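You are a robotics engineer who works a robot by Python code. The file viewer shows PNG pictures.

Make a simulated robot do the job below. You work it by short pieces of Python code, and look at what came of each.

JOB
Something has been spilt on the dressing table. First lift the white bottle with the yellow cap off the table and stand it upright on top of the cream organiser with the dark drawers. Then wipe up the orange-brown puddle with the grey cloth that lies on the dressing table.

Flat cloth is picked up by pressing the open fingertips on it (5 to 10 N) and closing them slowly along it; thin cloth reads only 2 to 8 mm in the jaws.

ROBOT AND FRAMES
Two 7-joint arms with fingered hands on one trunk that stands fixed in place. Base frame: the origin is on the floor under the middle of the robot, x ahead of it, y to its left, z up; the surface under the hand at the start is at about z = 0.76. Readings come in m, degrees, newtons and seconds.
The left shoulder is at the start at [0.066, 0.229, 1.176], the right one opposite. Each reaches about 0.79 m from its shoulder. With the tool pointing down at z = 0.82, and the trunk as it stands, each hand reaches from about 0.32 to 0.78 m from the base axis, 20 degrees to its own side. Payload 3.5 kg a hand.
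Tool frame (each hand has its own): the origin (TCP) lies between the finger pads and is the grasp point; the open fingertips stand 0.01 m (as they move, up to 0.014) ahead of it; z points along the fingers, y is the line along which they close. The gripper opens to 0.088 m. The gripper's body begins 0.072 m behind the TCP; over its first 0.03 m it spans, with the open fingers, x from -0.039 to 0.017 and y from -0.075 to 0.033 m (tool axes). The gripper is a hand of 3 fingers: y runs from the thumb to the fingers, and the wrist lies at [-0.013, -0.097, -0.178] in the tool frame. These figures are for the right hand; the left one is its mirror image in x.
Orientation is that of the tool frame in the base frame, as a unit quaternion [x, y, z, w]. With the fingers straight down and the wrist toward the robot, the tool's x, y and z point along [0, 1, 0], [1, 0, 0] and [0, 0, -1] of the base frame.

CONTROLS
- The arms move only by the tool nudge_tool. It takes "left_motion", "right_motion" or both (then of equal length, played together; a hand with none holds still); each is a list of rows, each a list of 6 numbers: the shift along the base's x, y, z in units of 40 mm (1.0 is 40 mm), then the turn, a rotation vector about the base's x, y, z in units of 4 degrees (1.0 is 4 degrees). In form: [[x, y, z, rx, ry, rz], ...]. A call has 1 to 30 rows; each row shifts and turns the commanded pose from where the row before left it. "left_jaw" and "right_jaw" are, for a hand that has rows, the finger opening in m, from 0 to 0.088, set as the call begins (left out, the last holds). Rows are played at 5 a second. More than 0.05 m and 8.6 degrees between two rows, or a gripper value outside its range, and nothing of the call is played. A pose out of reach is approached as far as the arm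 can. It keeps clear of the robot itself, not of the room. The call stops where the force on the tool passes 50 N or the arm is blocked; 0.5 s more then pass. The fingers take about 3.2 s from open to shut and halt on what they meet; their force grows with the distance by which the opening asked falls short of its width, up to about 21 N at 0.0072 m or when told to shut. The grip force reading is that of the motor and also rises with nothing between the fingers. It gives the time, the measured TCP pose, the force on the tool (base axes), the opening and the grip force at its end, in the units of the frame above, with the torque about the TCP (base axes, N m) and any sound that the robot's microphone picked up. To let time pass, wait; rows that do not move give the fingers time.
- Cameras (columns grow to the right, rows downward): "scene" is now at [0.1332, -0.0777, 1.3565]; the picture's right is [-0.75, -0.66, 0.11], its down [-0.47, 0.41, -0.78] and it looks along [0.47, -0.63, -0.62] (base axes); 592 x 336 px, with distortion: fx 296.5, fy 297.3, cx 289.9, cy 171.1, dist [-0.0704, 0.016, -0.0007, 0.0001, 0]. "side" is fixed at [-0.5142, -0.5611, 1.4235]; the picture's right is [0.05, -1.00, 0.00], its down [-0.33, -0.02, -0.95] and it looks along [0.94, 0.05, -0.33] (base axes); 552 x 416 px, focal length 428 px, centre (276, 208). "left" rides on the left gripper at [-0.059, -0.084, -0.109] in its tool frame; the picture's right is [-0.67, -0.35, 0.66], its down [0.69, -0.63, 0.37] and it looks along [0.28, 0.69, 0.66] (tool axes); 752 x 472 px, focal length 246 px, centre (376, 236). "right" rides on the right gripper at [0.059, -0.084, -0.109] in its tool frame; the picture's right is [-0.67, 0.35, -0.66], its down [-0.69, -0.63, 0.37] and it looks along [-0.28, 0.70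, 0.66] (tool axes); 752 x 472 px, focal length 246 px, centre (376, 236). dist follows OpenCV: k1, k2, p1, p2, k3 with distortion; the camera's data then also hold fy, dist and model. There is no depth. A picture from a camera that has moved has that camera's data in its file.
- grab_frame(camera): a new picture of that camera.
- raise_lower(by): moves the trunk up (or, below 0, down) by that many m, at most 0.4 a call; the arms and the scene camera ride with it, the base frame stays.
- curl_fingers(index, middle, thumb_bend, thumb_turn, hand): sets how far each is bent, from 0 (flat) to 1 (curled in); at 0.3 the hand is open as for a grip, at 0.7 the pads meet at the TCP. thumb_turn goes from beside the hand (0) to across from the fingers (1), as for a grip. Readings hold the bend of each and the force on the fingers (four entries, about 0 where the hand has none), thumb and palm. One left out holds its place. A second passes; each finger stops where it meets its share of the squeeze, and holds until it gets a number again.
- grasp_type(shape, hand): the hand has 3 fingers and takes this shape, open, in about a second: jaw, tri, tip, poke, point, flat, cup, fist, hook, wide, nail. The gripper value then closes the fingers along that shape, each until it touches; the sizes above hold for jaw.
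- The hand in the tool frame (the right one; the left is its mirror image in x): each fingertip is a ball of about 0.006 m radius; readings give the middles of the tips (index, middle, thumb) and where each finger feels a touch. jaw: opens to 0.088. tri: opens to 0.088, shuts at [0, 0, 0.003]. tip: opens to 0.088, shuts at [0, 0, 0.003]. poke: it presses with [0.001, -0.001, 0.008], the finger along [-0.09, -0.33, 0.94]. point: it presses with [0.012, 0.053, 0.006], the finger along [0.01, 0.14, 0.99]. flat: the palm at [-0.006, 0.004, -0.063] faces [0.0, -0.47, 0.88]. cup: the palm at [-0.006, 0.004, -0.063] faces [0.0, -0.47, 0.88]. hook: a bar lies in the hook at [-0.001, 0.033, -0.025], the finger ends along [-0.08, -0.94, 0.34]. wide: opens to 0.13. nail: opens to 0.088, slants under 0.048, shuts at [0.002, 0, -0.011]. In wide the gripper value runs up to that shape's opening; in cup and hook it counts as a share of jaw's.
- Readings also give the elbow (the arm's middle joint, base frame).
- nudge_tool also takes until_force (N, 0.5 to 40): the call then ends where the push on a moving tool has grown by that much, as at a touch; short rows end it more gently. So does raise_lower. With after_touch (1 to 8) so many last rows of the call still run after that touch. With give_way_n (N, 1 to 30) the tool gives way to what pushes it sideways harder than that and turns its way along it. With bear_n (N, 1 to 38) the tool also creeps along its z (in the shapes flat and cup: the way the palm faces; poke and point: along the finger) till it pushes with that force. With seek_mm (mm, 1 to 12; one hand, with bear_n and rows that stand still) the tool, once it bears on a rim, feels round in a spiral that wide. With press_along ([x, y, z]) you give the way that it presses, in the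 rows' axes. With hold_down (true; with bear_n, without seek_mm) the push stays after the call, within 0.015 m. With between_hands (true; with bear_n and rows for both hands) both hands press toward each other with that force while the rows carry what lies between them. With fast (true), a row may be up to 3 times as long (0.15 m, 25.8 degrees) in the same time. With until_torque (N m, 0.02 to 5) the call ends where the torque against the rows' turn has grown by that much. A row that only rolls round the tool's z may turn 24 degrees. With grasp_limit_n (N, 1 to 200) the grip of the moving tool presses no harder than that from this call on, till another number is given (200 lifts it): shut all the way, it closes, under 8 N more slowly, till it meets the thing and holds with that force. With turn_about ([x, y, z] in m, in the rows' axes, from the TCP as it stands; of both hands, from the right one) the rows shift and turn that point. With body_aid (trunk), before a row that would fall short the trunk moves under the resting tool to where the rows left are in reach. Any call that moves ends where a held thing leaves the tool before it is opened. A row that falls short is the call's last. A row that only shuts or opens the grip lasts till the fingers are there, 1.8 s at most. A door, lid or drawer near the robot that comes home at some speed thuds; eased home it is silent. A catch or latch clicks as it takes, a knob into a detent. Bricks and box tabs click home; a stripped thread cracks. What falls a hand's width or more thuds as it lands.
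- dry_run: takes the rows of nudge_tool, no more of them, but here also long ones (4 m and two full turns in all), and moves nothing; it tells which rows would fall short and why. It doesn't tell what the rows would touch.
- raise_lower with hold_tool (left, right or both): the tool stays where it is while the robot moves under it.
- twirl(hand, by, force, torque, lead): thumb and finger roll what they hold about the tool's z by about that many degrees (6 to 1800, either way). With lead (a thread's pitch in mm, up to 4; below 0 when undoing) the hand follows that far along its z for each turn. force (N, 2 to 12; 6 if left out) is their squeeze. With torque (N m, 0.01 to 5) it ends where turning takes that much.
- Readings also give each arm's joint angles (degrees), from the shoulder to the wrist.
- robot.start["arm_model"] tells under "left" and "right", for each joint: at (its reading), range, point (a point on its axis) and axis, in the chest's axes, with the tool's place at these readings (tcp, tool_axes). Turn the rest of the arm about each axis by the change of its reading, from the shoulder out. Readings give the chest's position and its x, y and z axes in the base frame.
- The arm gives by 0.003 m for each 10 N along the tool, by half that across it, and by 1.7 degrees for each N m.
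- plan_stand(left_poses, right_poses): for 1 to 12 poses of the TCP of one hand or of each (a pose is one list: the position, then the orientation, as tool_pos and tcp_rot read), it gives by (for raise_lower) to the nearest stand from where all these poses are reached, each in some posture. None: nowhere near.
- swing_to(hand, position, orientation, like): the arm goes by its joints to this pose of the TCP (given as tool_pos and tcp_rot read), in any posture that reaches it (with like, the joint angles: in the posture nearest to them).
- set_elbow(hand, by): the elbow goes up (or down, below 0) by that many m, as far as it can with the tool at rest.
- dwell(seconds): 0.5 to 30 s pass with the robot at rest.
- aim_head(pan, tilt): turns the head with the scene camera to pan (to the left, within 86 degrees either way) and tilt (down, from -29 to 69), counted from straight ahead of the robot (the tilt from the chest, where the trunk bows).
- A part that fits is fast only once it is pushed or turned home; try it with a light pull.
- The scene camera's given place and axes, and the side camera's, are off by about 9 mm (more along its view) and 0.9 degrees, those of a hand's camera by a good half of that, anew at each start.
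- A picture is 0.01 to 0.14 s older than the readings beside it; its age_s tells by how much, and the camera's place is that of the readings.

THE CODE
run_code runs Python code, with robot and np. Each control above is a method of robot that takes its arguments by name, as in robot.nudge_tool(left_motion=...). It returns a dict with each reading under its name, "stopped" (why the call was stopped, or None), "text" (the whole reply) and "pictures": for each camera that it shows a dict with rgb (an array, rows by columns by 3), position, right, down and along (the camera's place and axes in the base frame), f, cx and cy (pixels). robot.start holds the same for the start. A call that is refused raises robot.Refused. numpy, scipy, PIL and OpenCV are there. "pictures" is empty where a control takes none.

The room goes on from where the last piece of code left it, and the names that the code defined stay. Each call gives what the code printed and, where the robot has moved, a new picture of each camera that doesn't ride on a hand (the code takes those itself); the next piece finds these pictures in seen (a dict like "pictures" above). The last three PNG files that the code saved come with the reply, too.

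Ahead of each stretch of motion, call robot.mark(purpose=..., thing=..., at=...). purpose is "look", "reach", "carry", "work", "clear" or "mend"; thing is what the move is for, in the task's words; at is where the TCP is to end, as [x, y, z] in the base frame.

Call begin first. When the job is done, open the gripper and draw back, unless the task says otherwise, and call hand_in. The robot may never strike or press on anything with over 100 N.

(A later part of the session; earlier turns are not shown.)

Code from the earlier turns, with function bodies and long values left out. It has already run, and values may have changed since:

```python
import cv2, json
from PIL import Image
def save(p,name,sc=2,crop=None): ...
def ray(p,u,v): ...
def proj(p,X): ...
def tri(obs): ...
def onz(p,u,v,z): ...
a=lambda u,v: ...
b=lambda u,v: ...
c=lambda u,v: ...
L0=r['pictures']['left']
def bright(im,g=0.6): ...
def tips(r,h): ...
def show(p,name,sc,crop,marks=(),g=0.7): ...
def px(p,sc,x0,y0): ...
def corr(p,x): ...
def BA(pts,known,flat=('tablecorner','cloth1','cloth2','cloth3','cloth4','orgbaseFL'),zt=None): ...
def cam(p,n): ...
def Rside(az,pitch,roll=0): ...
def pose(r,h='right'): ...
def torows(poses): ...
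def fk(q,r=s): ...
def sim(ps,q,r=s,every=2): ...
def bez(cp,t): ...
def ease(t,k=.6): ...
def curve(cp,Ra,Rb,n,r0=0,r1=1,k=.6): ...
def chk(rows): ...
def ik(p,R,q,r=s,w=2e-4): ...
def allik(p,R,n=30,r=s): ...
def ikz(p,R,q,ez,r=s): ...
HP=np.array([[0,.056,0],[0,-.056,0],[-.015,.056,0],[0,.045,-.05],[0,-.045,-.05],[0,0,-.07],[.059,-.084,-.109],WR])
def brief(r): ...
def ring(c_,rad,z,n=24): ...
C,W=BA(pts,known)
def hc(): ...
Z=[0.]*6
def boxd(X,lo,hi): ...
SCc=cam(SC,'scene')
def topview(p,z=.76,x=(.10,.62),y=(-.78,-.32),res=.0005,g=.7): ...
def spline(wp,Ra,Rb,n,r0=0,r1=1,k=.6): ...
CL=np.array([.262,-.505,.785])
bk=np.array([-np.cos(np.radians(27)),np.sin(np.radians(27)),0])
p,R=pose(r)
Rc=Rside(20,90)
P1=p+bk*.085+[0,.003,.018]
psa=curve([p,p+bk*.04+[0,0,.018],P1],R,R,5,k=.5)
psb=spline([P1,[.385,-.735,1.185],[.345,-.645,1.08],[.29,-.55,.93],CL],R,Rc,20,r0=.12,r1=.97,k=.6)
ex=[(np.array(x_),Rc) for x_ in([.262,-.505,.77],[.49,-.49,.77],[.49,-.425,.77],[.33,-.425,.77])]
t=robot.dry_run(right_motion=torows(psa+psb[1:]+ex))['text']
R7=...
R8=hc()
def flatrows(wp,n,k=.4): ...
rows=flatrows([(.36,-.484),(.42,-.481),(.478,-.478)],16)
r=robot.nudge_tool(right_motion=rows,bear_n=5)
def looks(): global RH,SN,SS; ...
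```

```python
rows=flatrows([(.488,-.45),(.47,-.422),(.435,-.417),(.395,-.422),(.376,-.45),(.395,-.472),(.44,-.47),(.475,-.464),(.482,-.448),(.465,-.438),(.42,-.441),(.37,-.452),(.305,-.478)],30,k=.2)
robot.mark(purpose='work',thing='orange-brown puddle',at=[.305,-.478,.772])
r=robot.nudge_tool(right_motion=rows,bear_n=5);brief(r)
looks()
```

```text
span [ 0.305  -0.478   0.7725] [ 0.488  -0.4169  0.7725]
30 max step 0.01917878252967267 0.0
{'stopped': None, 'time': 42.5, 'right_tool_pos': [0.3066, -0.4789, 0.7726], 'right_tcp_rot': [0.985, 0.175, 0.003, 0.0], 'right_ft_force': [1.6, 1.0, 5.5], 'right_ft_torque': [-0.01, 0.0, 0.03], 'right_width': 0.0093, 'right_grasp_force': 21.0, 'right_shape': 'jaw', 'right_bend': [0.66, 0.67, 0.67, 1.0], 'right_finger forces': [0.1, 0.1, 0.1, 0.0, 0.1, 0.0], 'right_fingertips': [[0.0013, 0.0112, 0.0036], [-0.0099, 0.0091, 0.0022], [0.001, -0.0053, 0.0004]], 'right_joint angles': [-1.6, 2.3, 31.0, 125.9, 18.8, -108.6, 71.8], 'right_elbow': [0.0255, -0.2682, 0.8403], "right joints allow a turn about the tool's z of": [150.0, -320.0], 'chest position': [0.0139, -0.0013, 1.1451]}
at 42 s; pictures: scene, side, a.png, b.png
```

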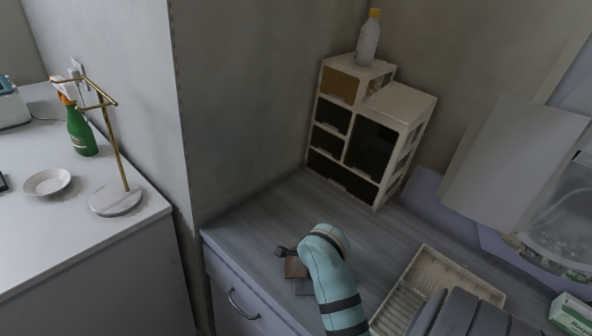

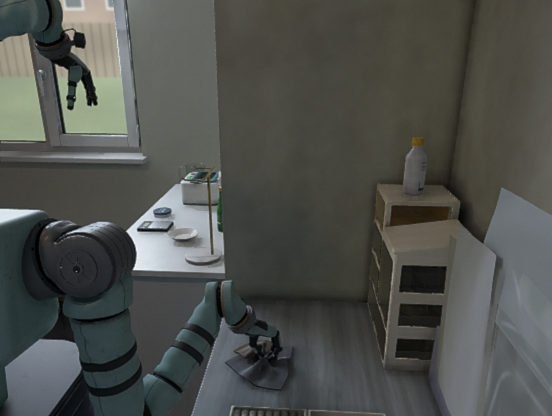

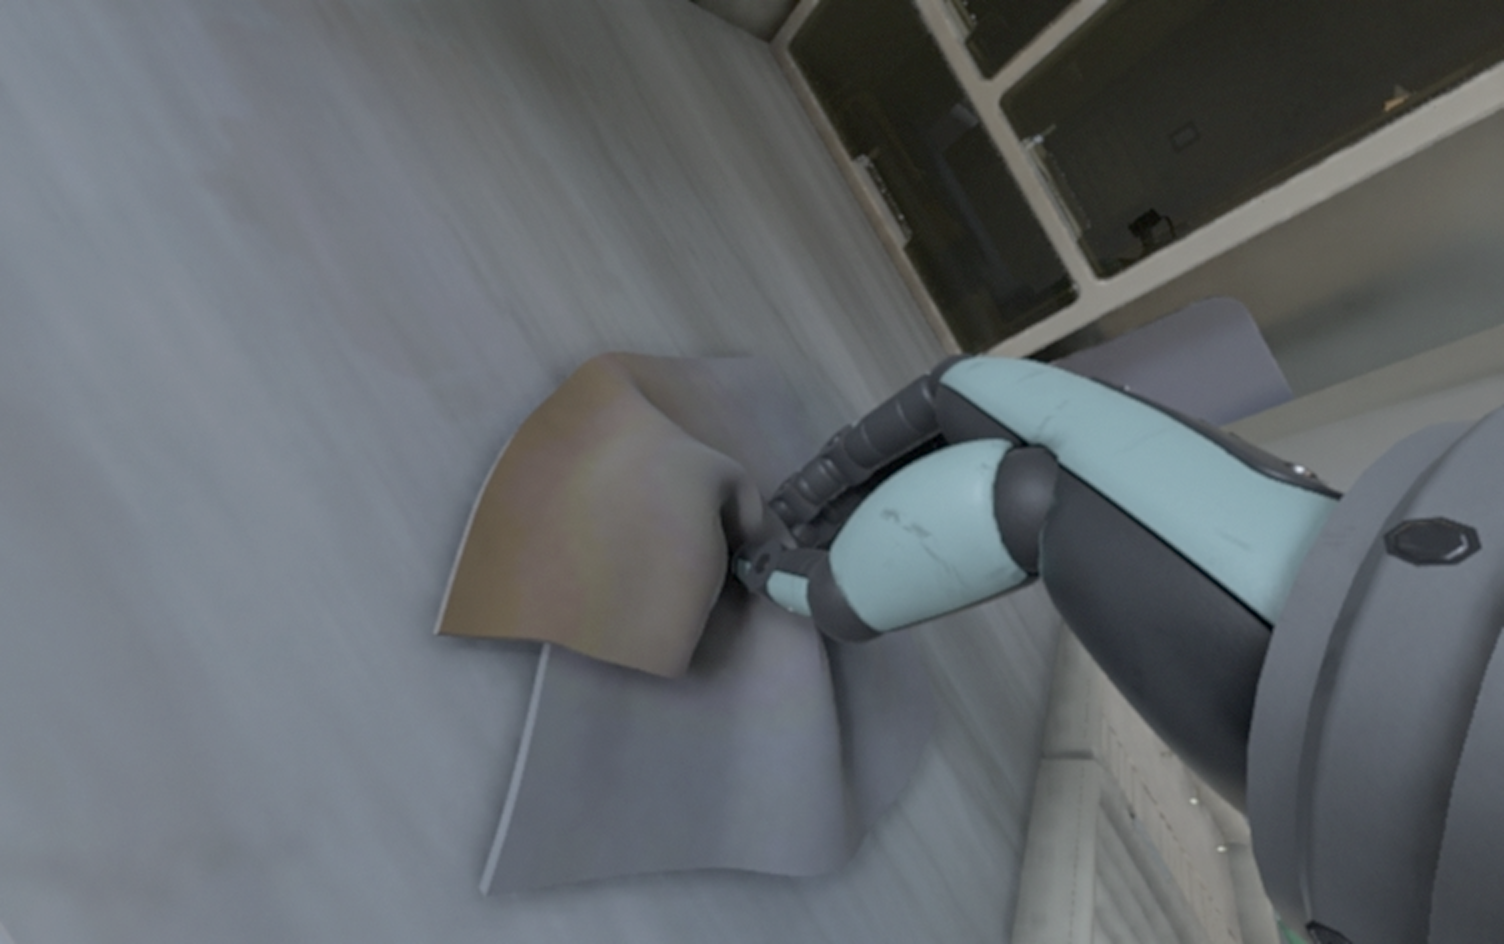

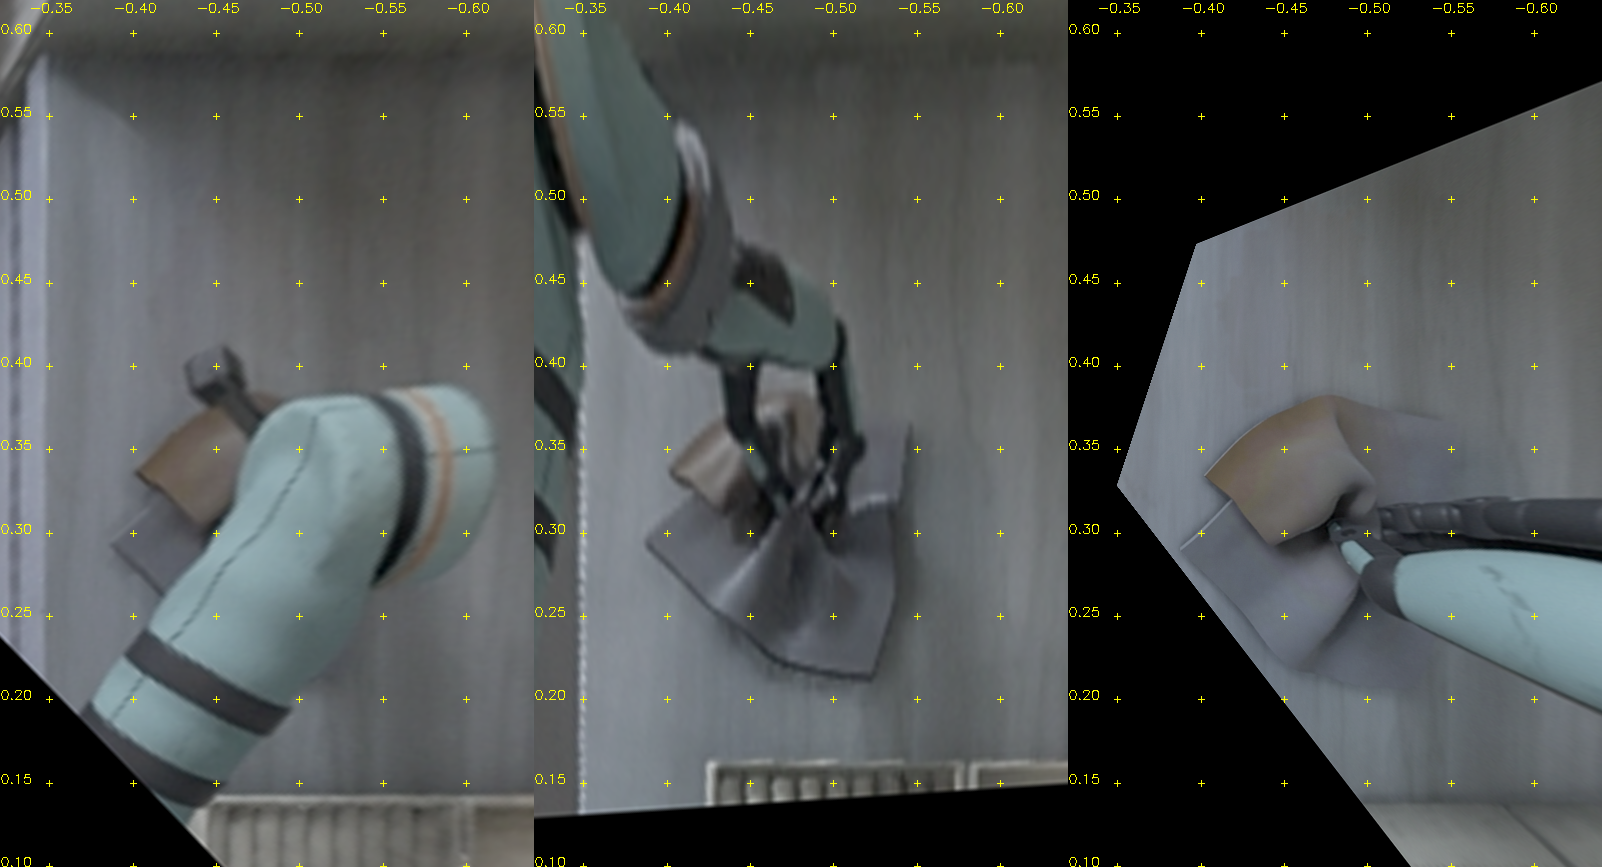

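```python
def avg(n,k=4):
    ps_=[robot.grab_frame(camera=n)['pictures'][n] for _ in range(k)];q=cam(ps_[0],n);q['rgb']=np.mean([x['rgb'] for x in ps_],0);return q
def chroma(q):
    im=topview(q,y=(-.64,-.32),res=.0008,g=1).astype(float);im=cv2.GaussianBlur(im,(0,0),1.5)
    c_=(im[...,0]-im[...,2])/(im.sum(-1)/3+5);m_=np.median(c_[200:300,60:330])
    return cv2.applyColorMap(np.clip(128+(c_-m_)*600,0,255).astype(np.uint8),cv2.COLORMAP_JET)[...,::-1]
A=[avg(n) for n in('scene','right','left')]
Image.fromarray(np.vstack([np.hstack([chroma(q) for q in A]),np.hstack([chroma(q) for q in(SCc,R7,cam(L0,'left'))])])).save('a.png')
im=A[1]['rgb'];im=cv2.GaussianBlur(im,(0,0),.8);m_=im[50:200,50:300].mean((0,1));im=im/m_*128;gr=im.mean(-1,keepdims=True)
save(np.clip(128+(gr-128)*2+(im-gr)*6,0,255).astype(np.uint8),'b.png',2)
```

```text
at 42 s; pictures: a.png, b.png
```

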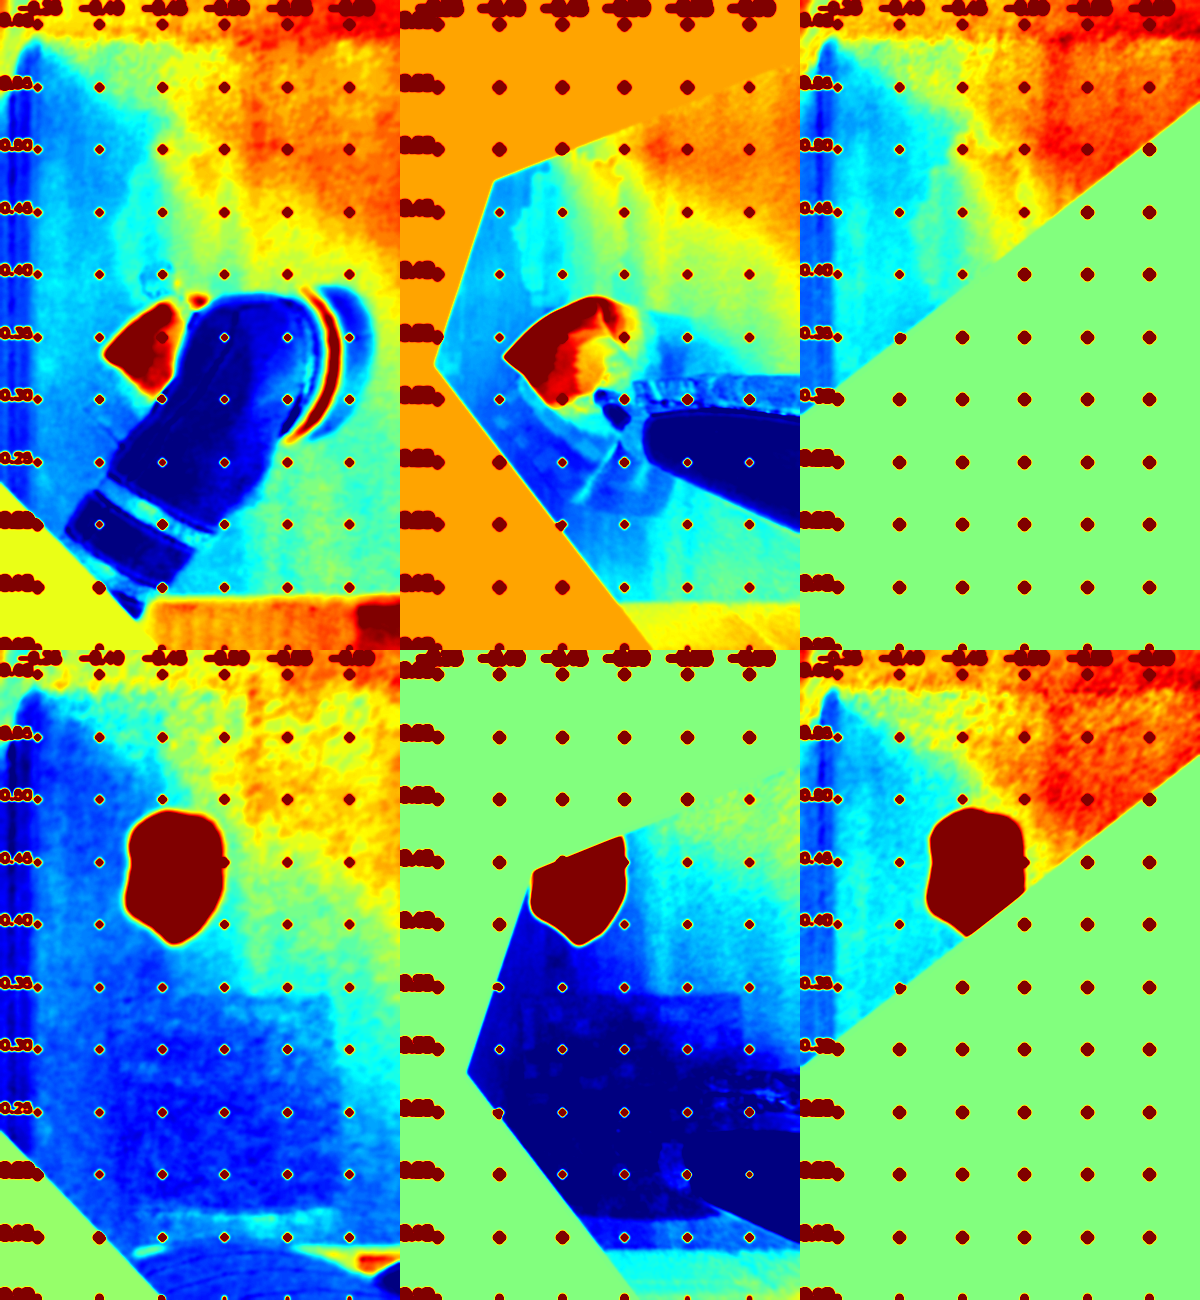

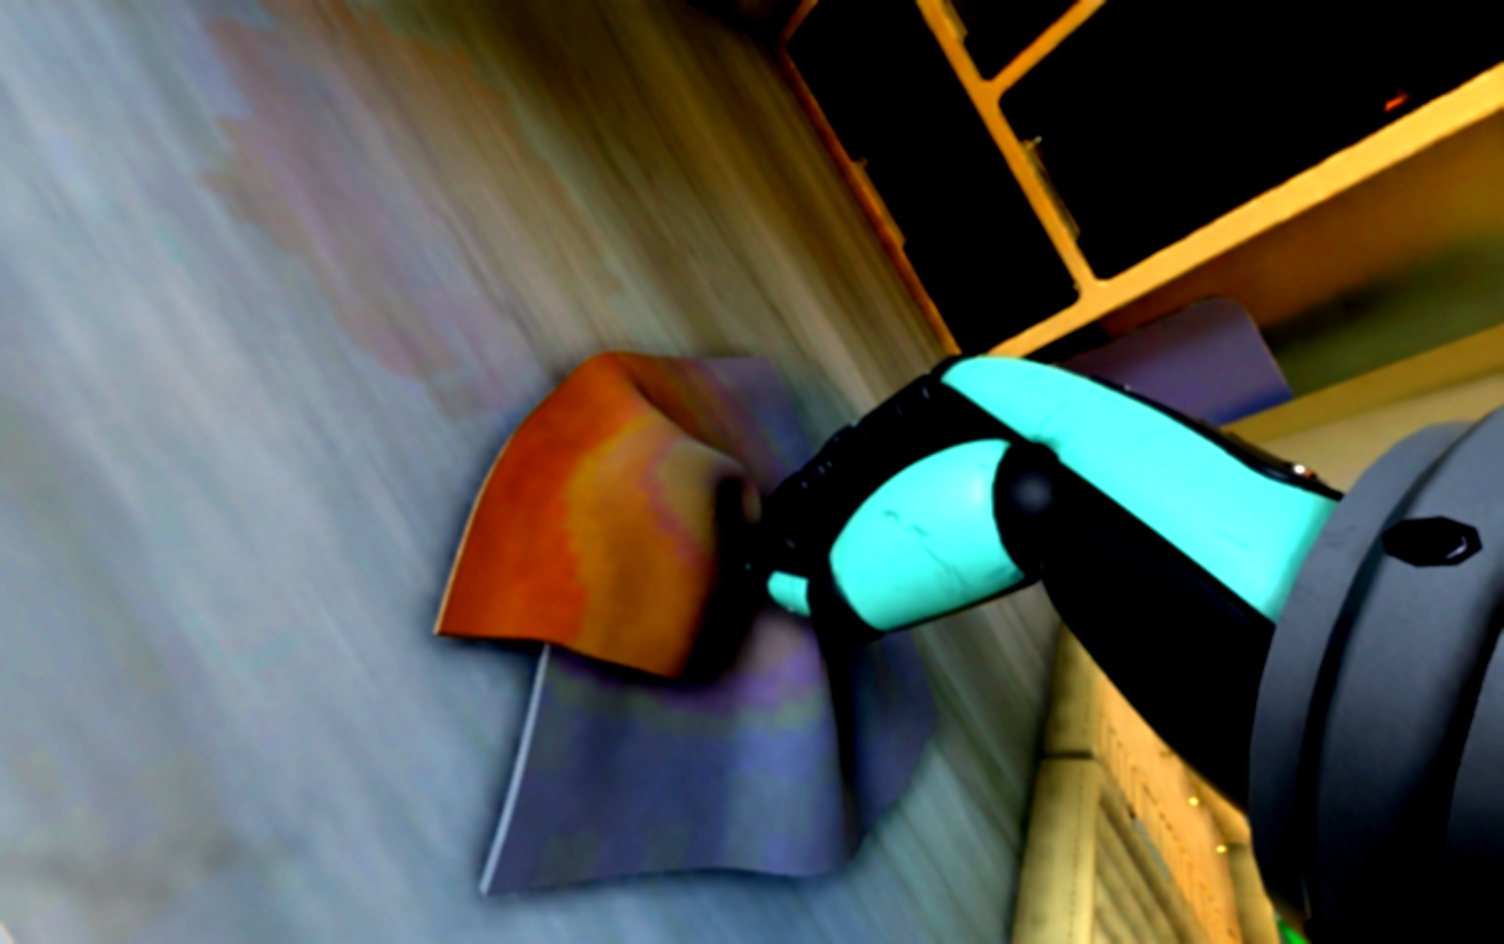

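```python
rows=flatrows([(.36,-.441),(.42,-.43),(.475,-.434),(.502,-.458),(.48,-.48),(.43,-.474),(.37,-.478),(.315,-.492),(.268,-.505)],30,k=.2)
robot.mark(purpose='work',thing='orange-brown puddle',at=[.268,-.505,.772])
r=robot.nudge_tool(right_motion=rows,bear_n=6);brief(r)
A2=[avg(n) for n in('scene','right','left')]
Image.fromarray(np.vstack([np.hstack([chroma(q) for q in A2]),np.hstack([chroma(q) for q in A])])).save('a.png')
def enh(q,name):
    im=cv2.GaussianBlur(q['rgb'],(0,0),.8);m_=im[50:200,50:300].mean((0,1));im=im/m_*128;gr=im.mean(-1,keepdims=True)
    save(np.clip(128+(gr-128)*2+(im-gr)*6,0,255).astype(np.uint8),name,2)
enh(A2[1],'b.png');show(A2[1],'c.png',2,(0,0,752,472))
```

```text
span [ 0.268  -0.505   0.7726] [ 0.5019 -0.4285  0.7726]
30 max step 0.01981889730437729 0.0
{'stopped': None, 'time': 48.9, 'right_tool_pos': [0.2692, -0.5053, 0.7724], 'right_tcp_rot': [0.985, 0.174, 0.003, 0.002], 'right_ft_force': [2.4, 0.4, 6.6], 'right_ft_torque': [-0.01, -0.02, 0.02], 'right_width': 0.0093, 'right_grasp_force': 20.6, 'right_shape': 'jaw', 'right_bend': [0.66, 0.67, 0.67, 1.0], 'right_finger forces': [0.0, 0.0, 0.1, 0.1, 0.0, 0.0], 'right_fingertips': [[0.0013, 0.0112, 0.0036], [-0.0099, 0.0091, 0.0022], [0.001, -0.0053, 0.0004]], 'right_joint angles': [-3.6, -1.0, 40.3, 127.8, 21.3, -103.6, 61.2], 'right_elbow': [0.0147, -0.254, 0.8406], "right joints allow a turn about the tool's z of": [160.0, -310.0], 'chest position': [0.0138, -0.0012, 1.1451]}
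at 49 s; pictures: scene, side, a.png, b.png, c.png
```

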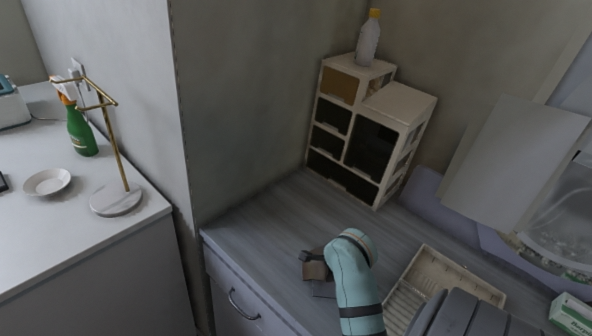

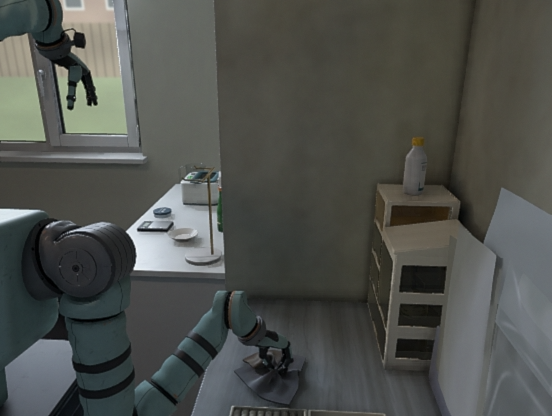

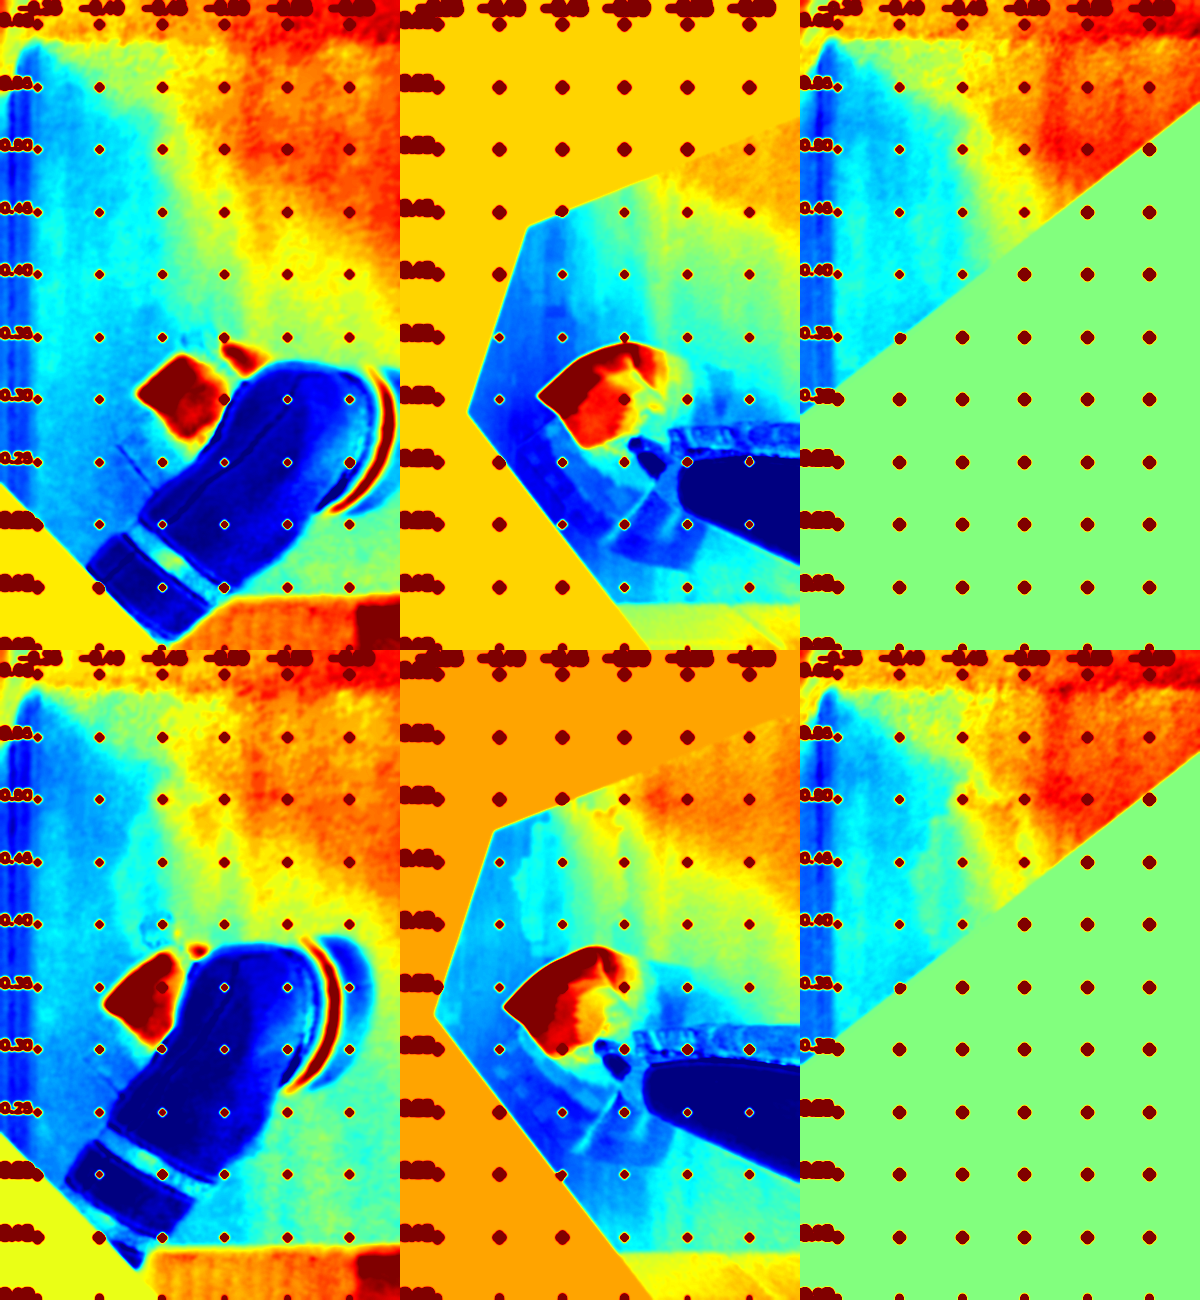

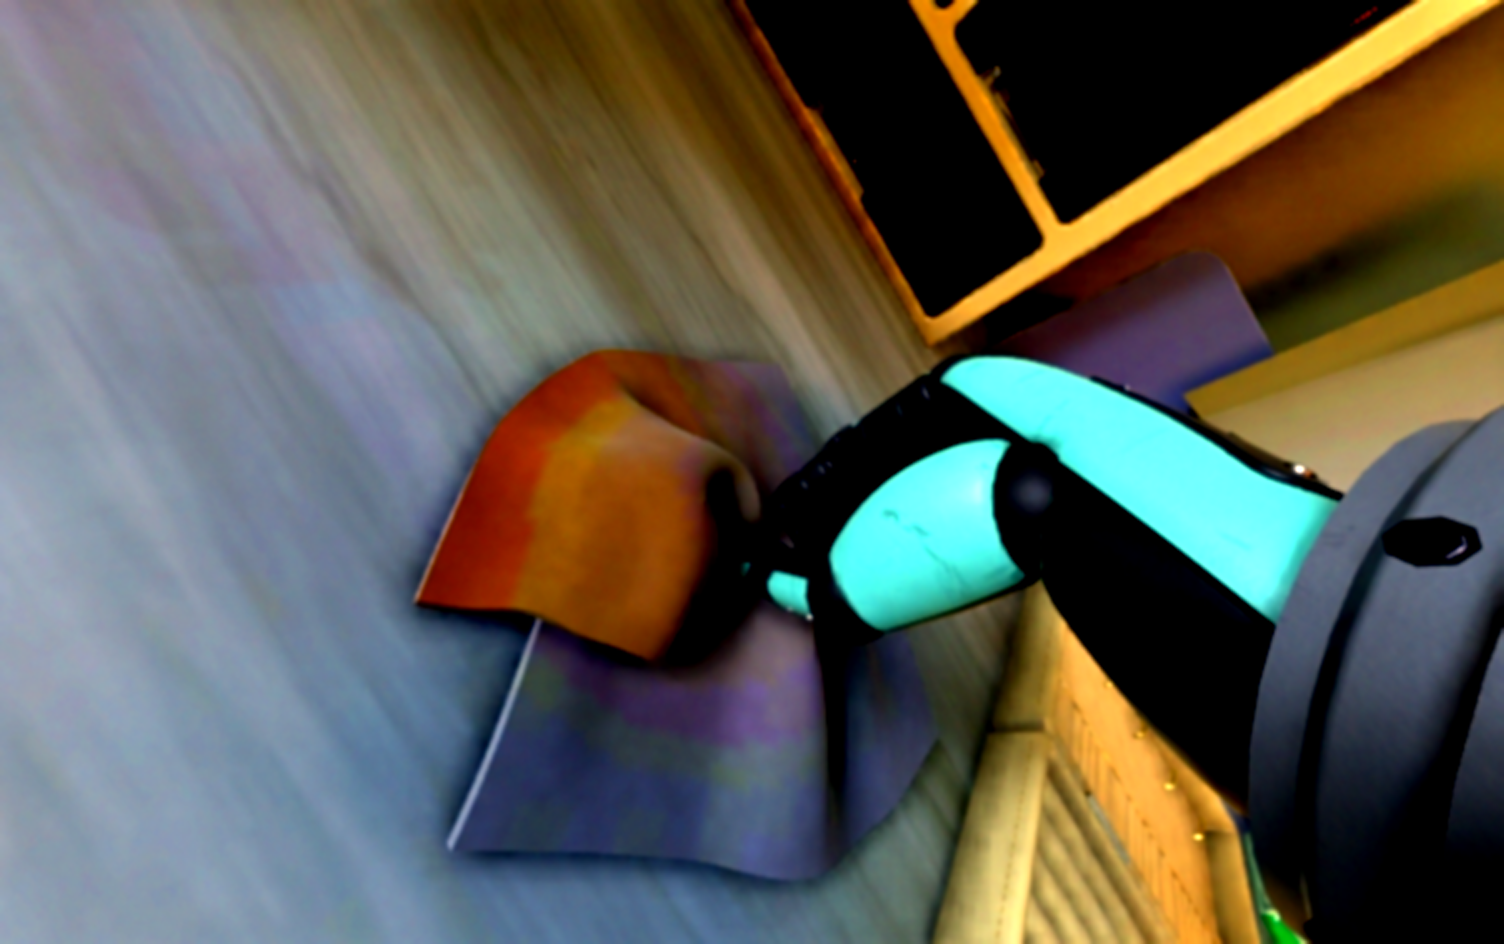

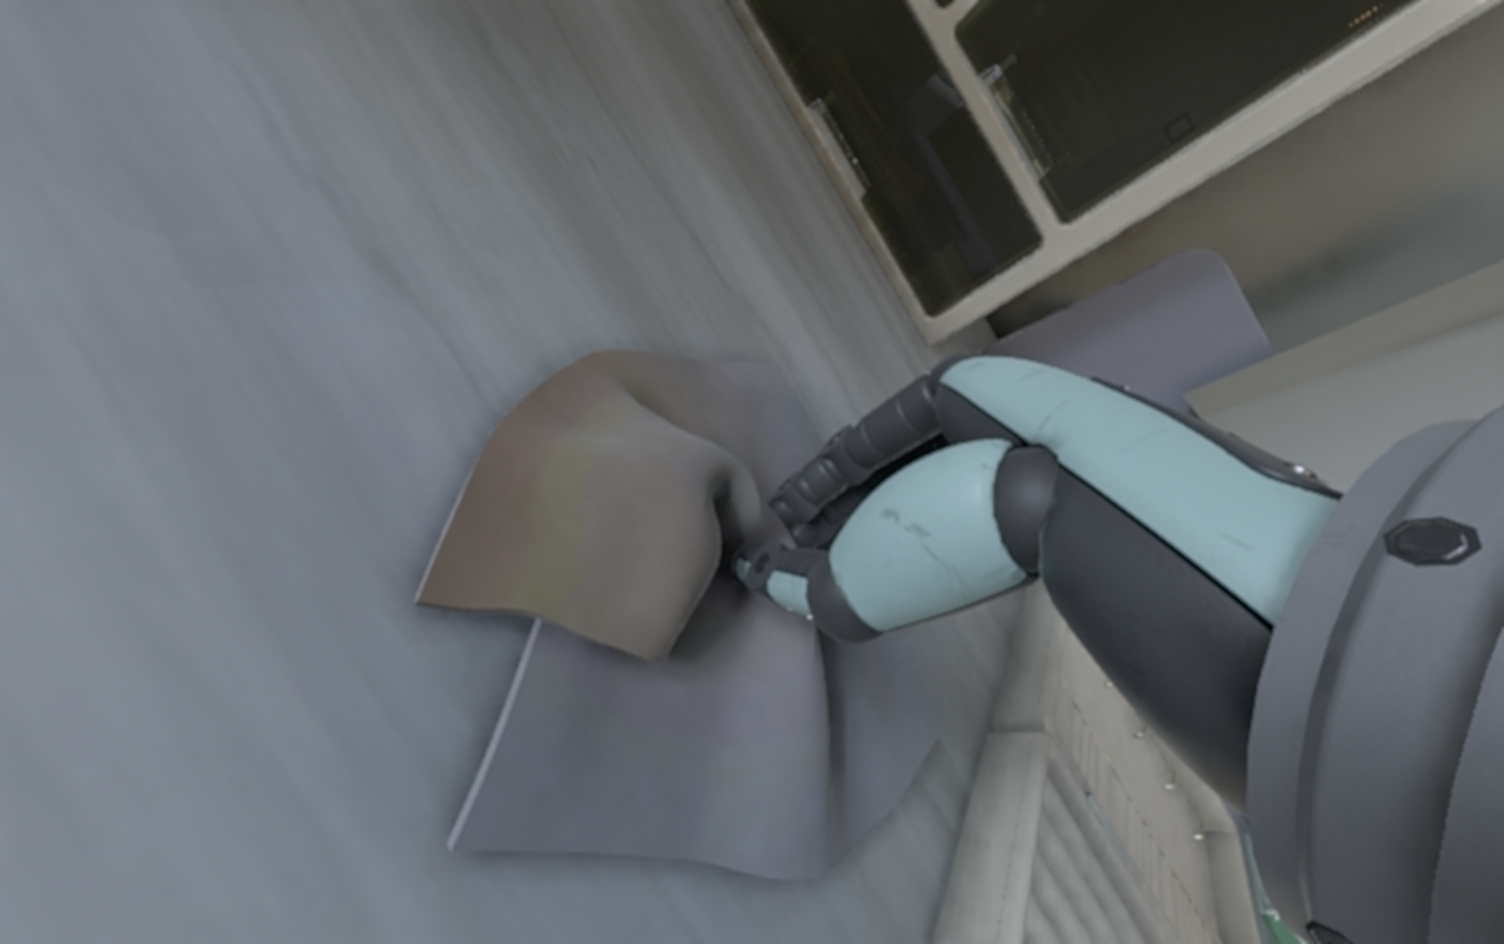

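```python
p,R=pose(r)
up=[[0,0,dz/.04,0,0,0] for dz in(.002,.002,.001,.001,.001,.001,.001,.002)]
ps=curve([p+[0,0,.011],p+[0,0,.09],[.30,-.54,.91]],R,R,9,k=.8)
rows=up+torows(ps);chk(rows)
t=robot.dry_run(right_motion=rows)['text'];print(t)
if t.startswith('every'):
    robot.mark(purpose='clear',thing='grey cloth',at=[.30,-.54,.91])
    r=robot.nudge_tool(right_motion=rows,right_jaw=.07);brief(r)
looks();show(SN,'c.png',3,(180,0,592,336))
```

```text
17 max step 0.020900242176654715 0.0
every row is in reach
right fingertips at the last pose, as now bent (base frame): [[0.304, -0.551, 0.903], [0.294, -0.553, 0.903], [0.299, -0.536, 0.906]]
{'stopped': None, 'time': 53.4, 'right_tool_pos': [0.3004, -0.5399, 0.9047], 'right_tcp_rot': [0.985, 0.174, 0.0, -0.002], 'right_ft_force': [0.5, 0.2, 0.2], 'right_ft_torque': [0.03, 0.0, -0.02], 'right_width': 0.0712, 'right_grasp_force': 0.0, 'right_shape': 'jaw', 'right_bend': [0.38, 0.38, 0.38, 0.98], 'right_finger forces': [0.0, 0.1, 0.0, 0.0, 0.0, 0.0], 'right_fingertips': [[0.0054, 0.0407, 0.0046], [-0.0097, 0.0409, 0.0027], [-0.0005, -0.0422, 0.0033]], 'right_joint angles': [15.0, 15.9, 49.3, 131.5, 51.3, -149.5, 79.8], 'right_elbow': [0.115, -0.3386, 0.858], "right joints allow a turn about the tool's z of": [140.0, -170.0], 'chest position': [0.0165, -0.0012, 1.1457]}
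at 53 s; pictures: scene, side, a.png, b.png, c.png
```

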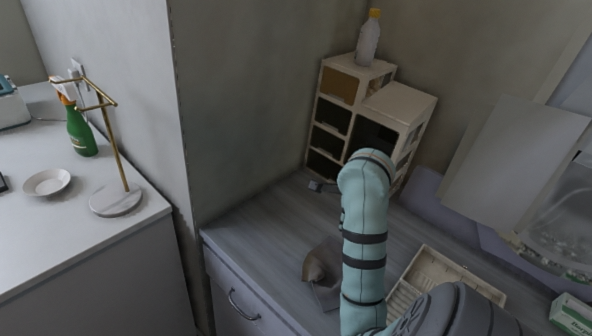

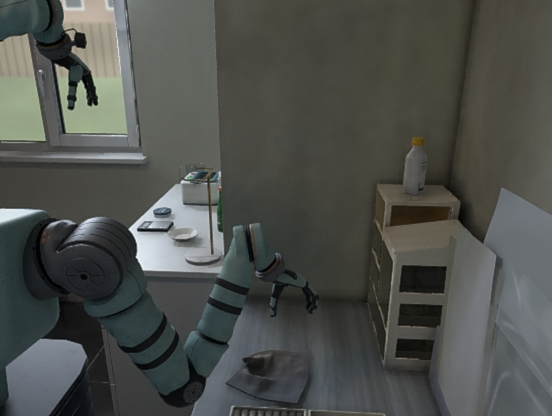

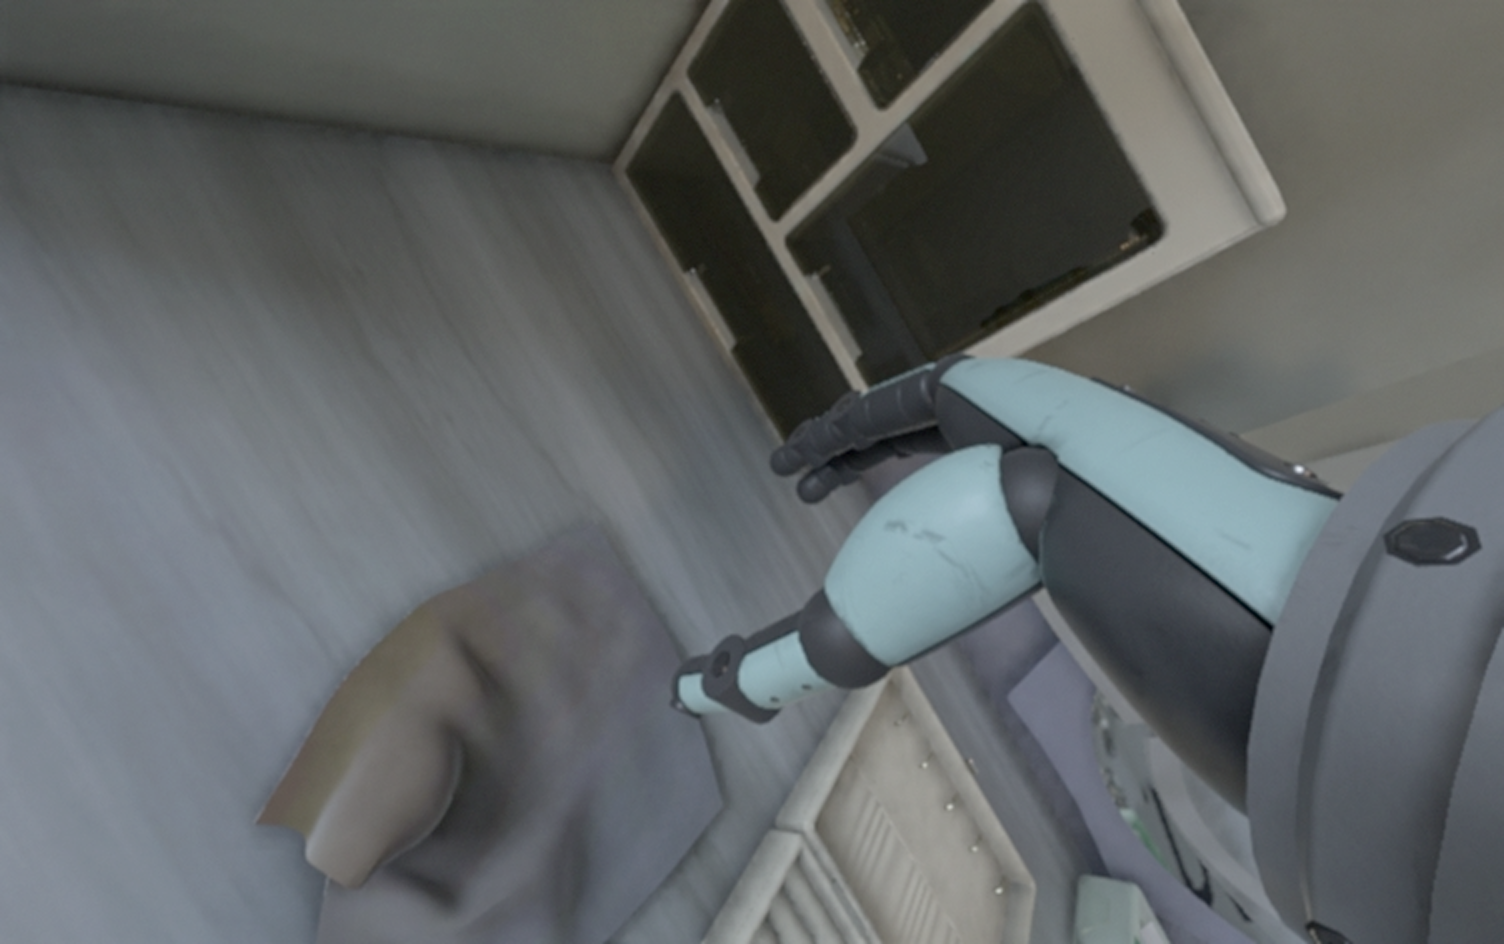

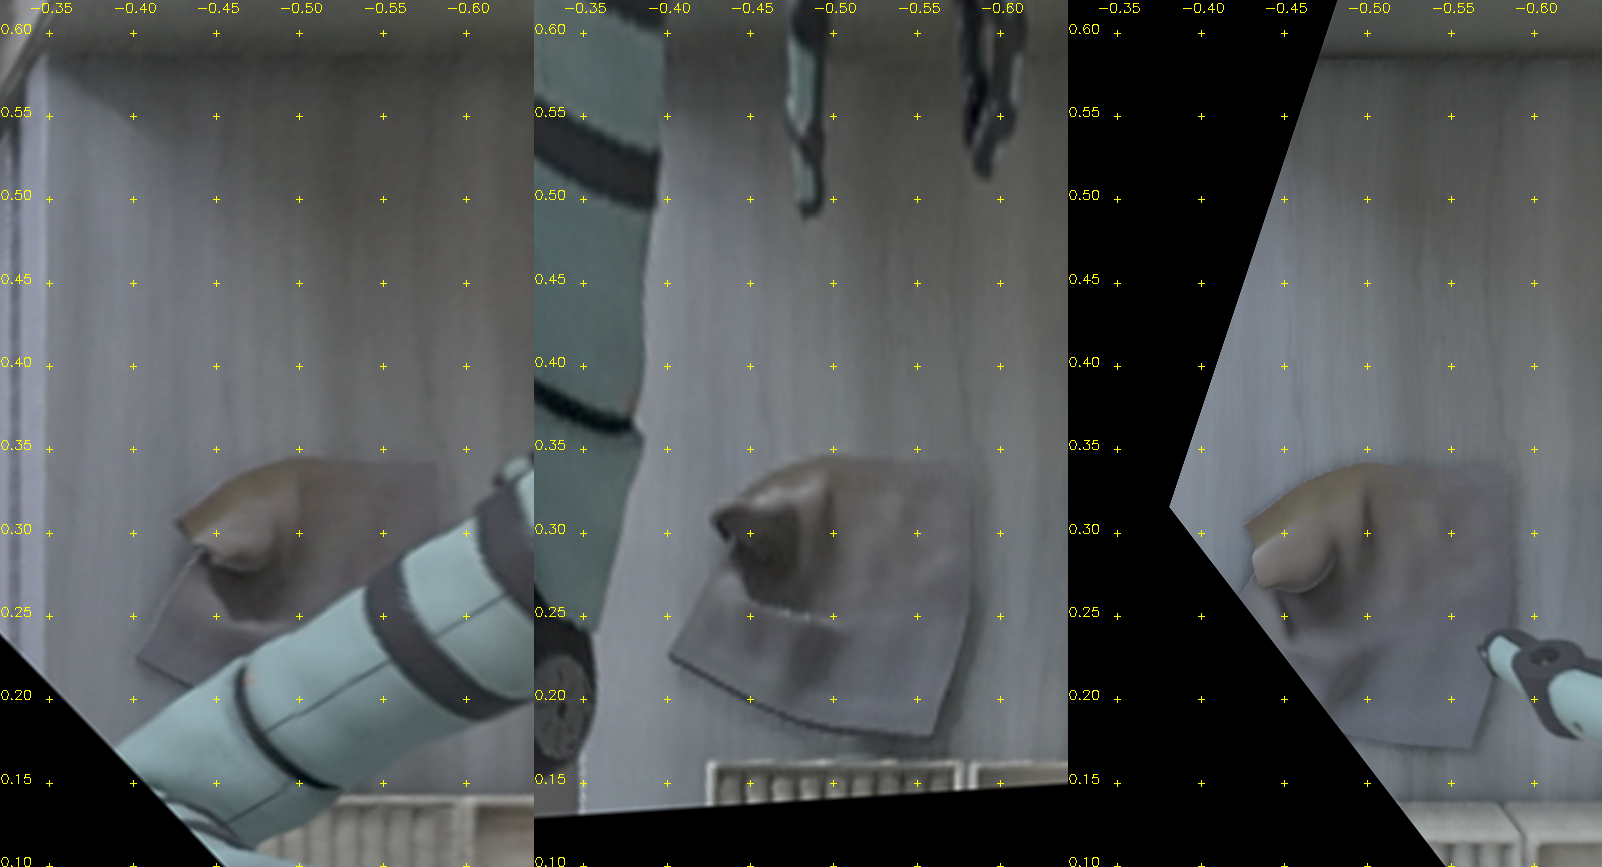

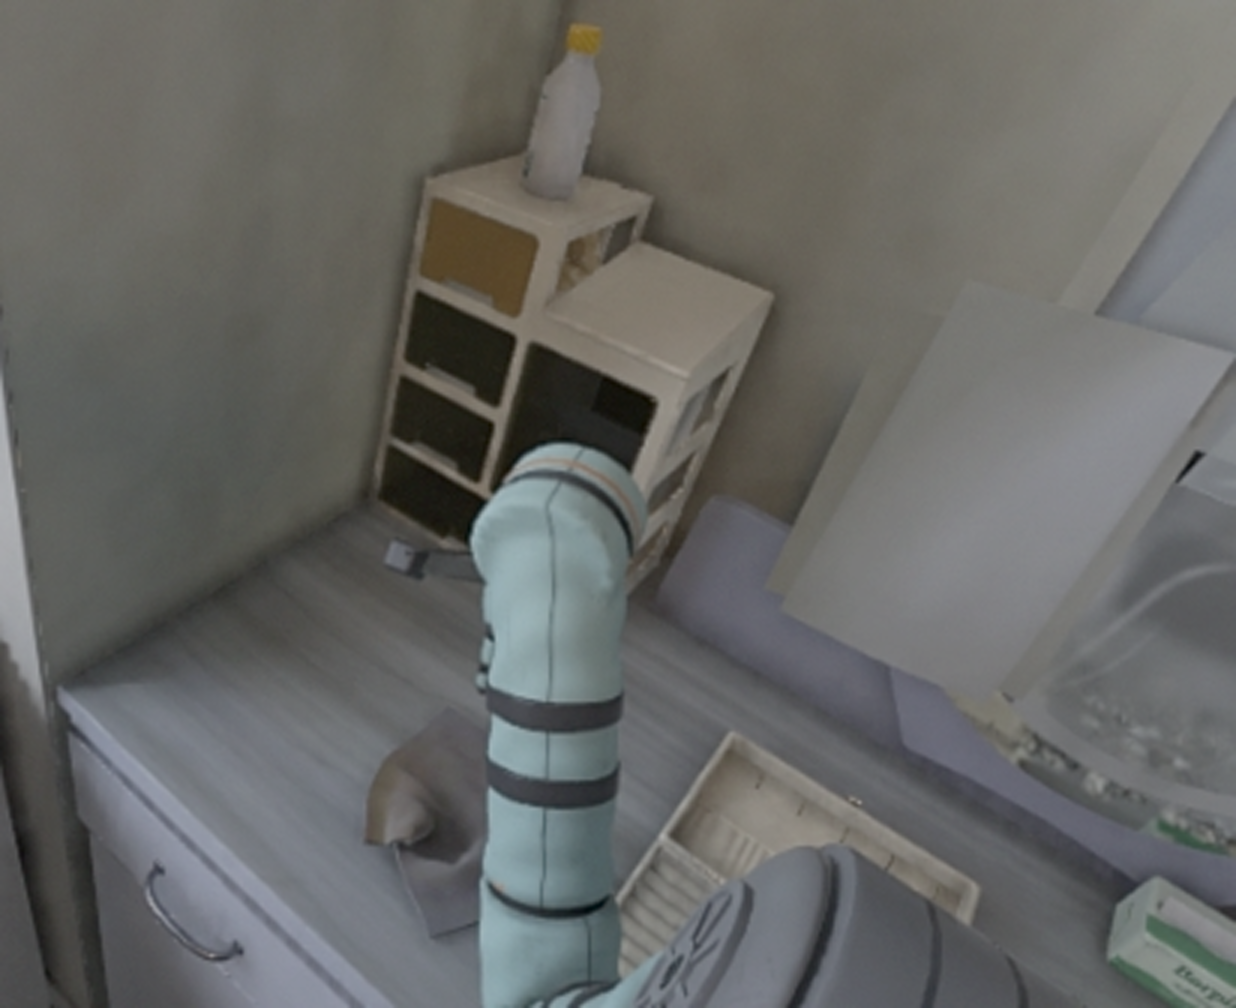

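Request:
hand_in()

```text
Handed in.
```

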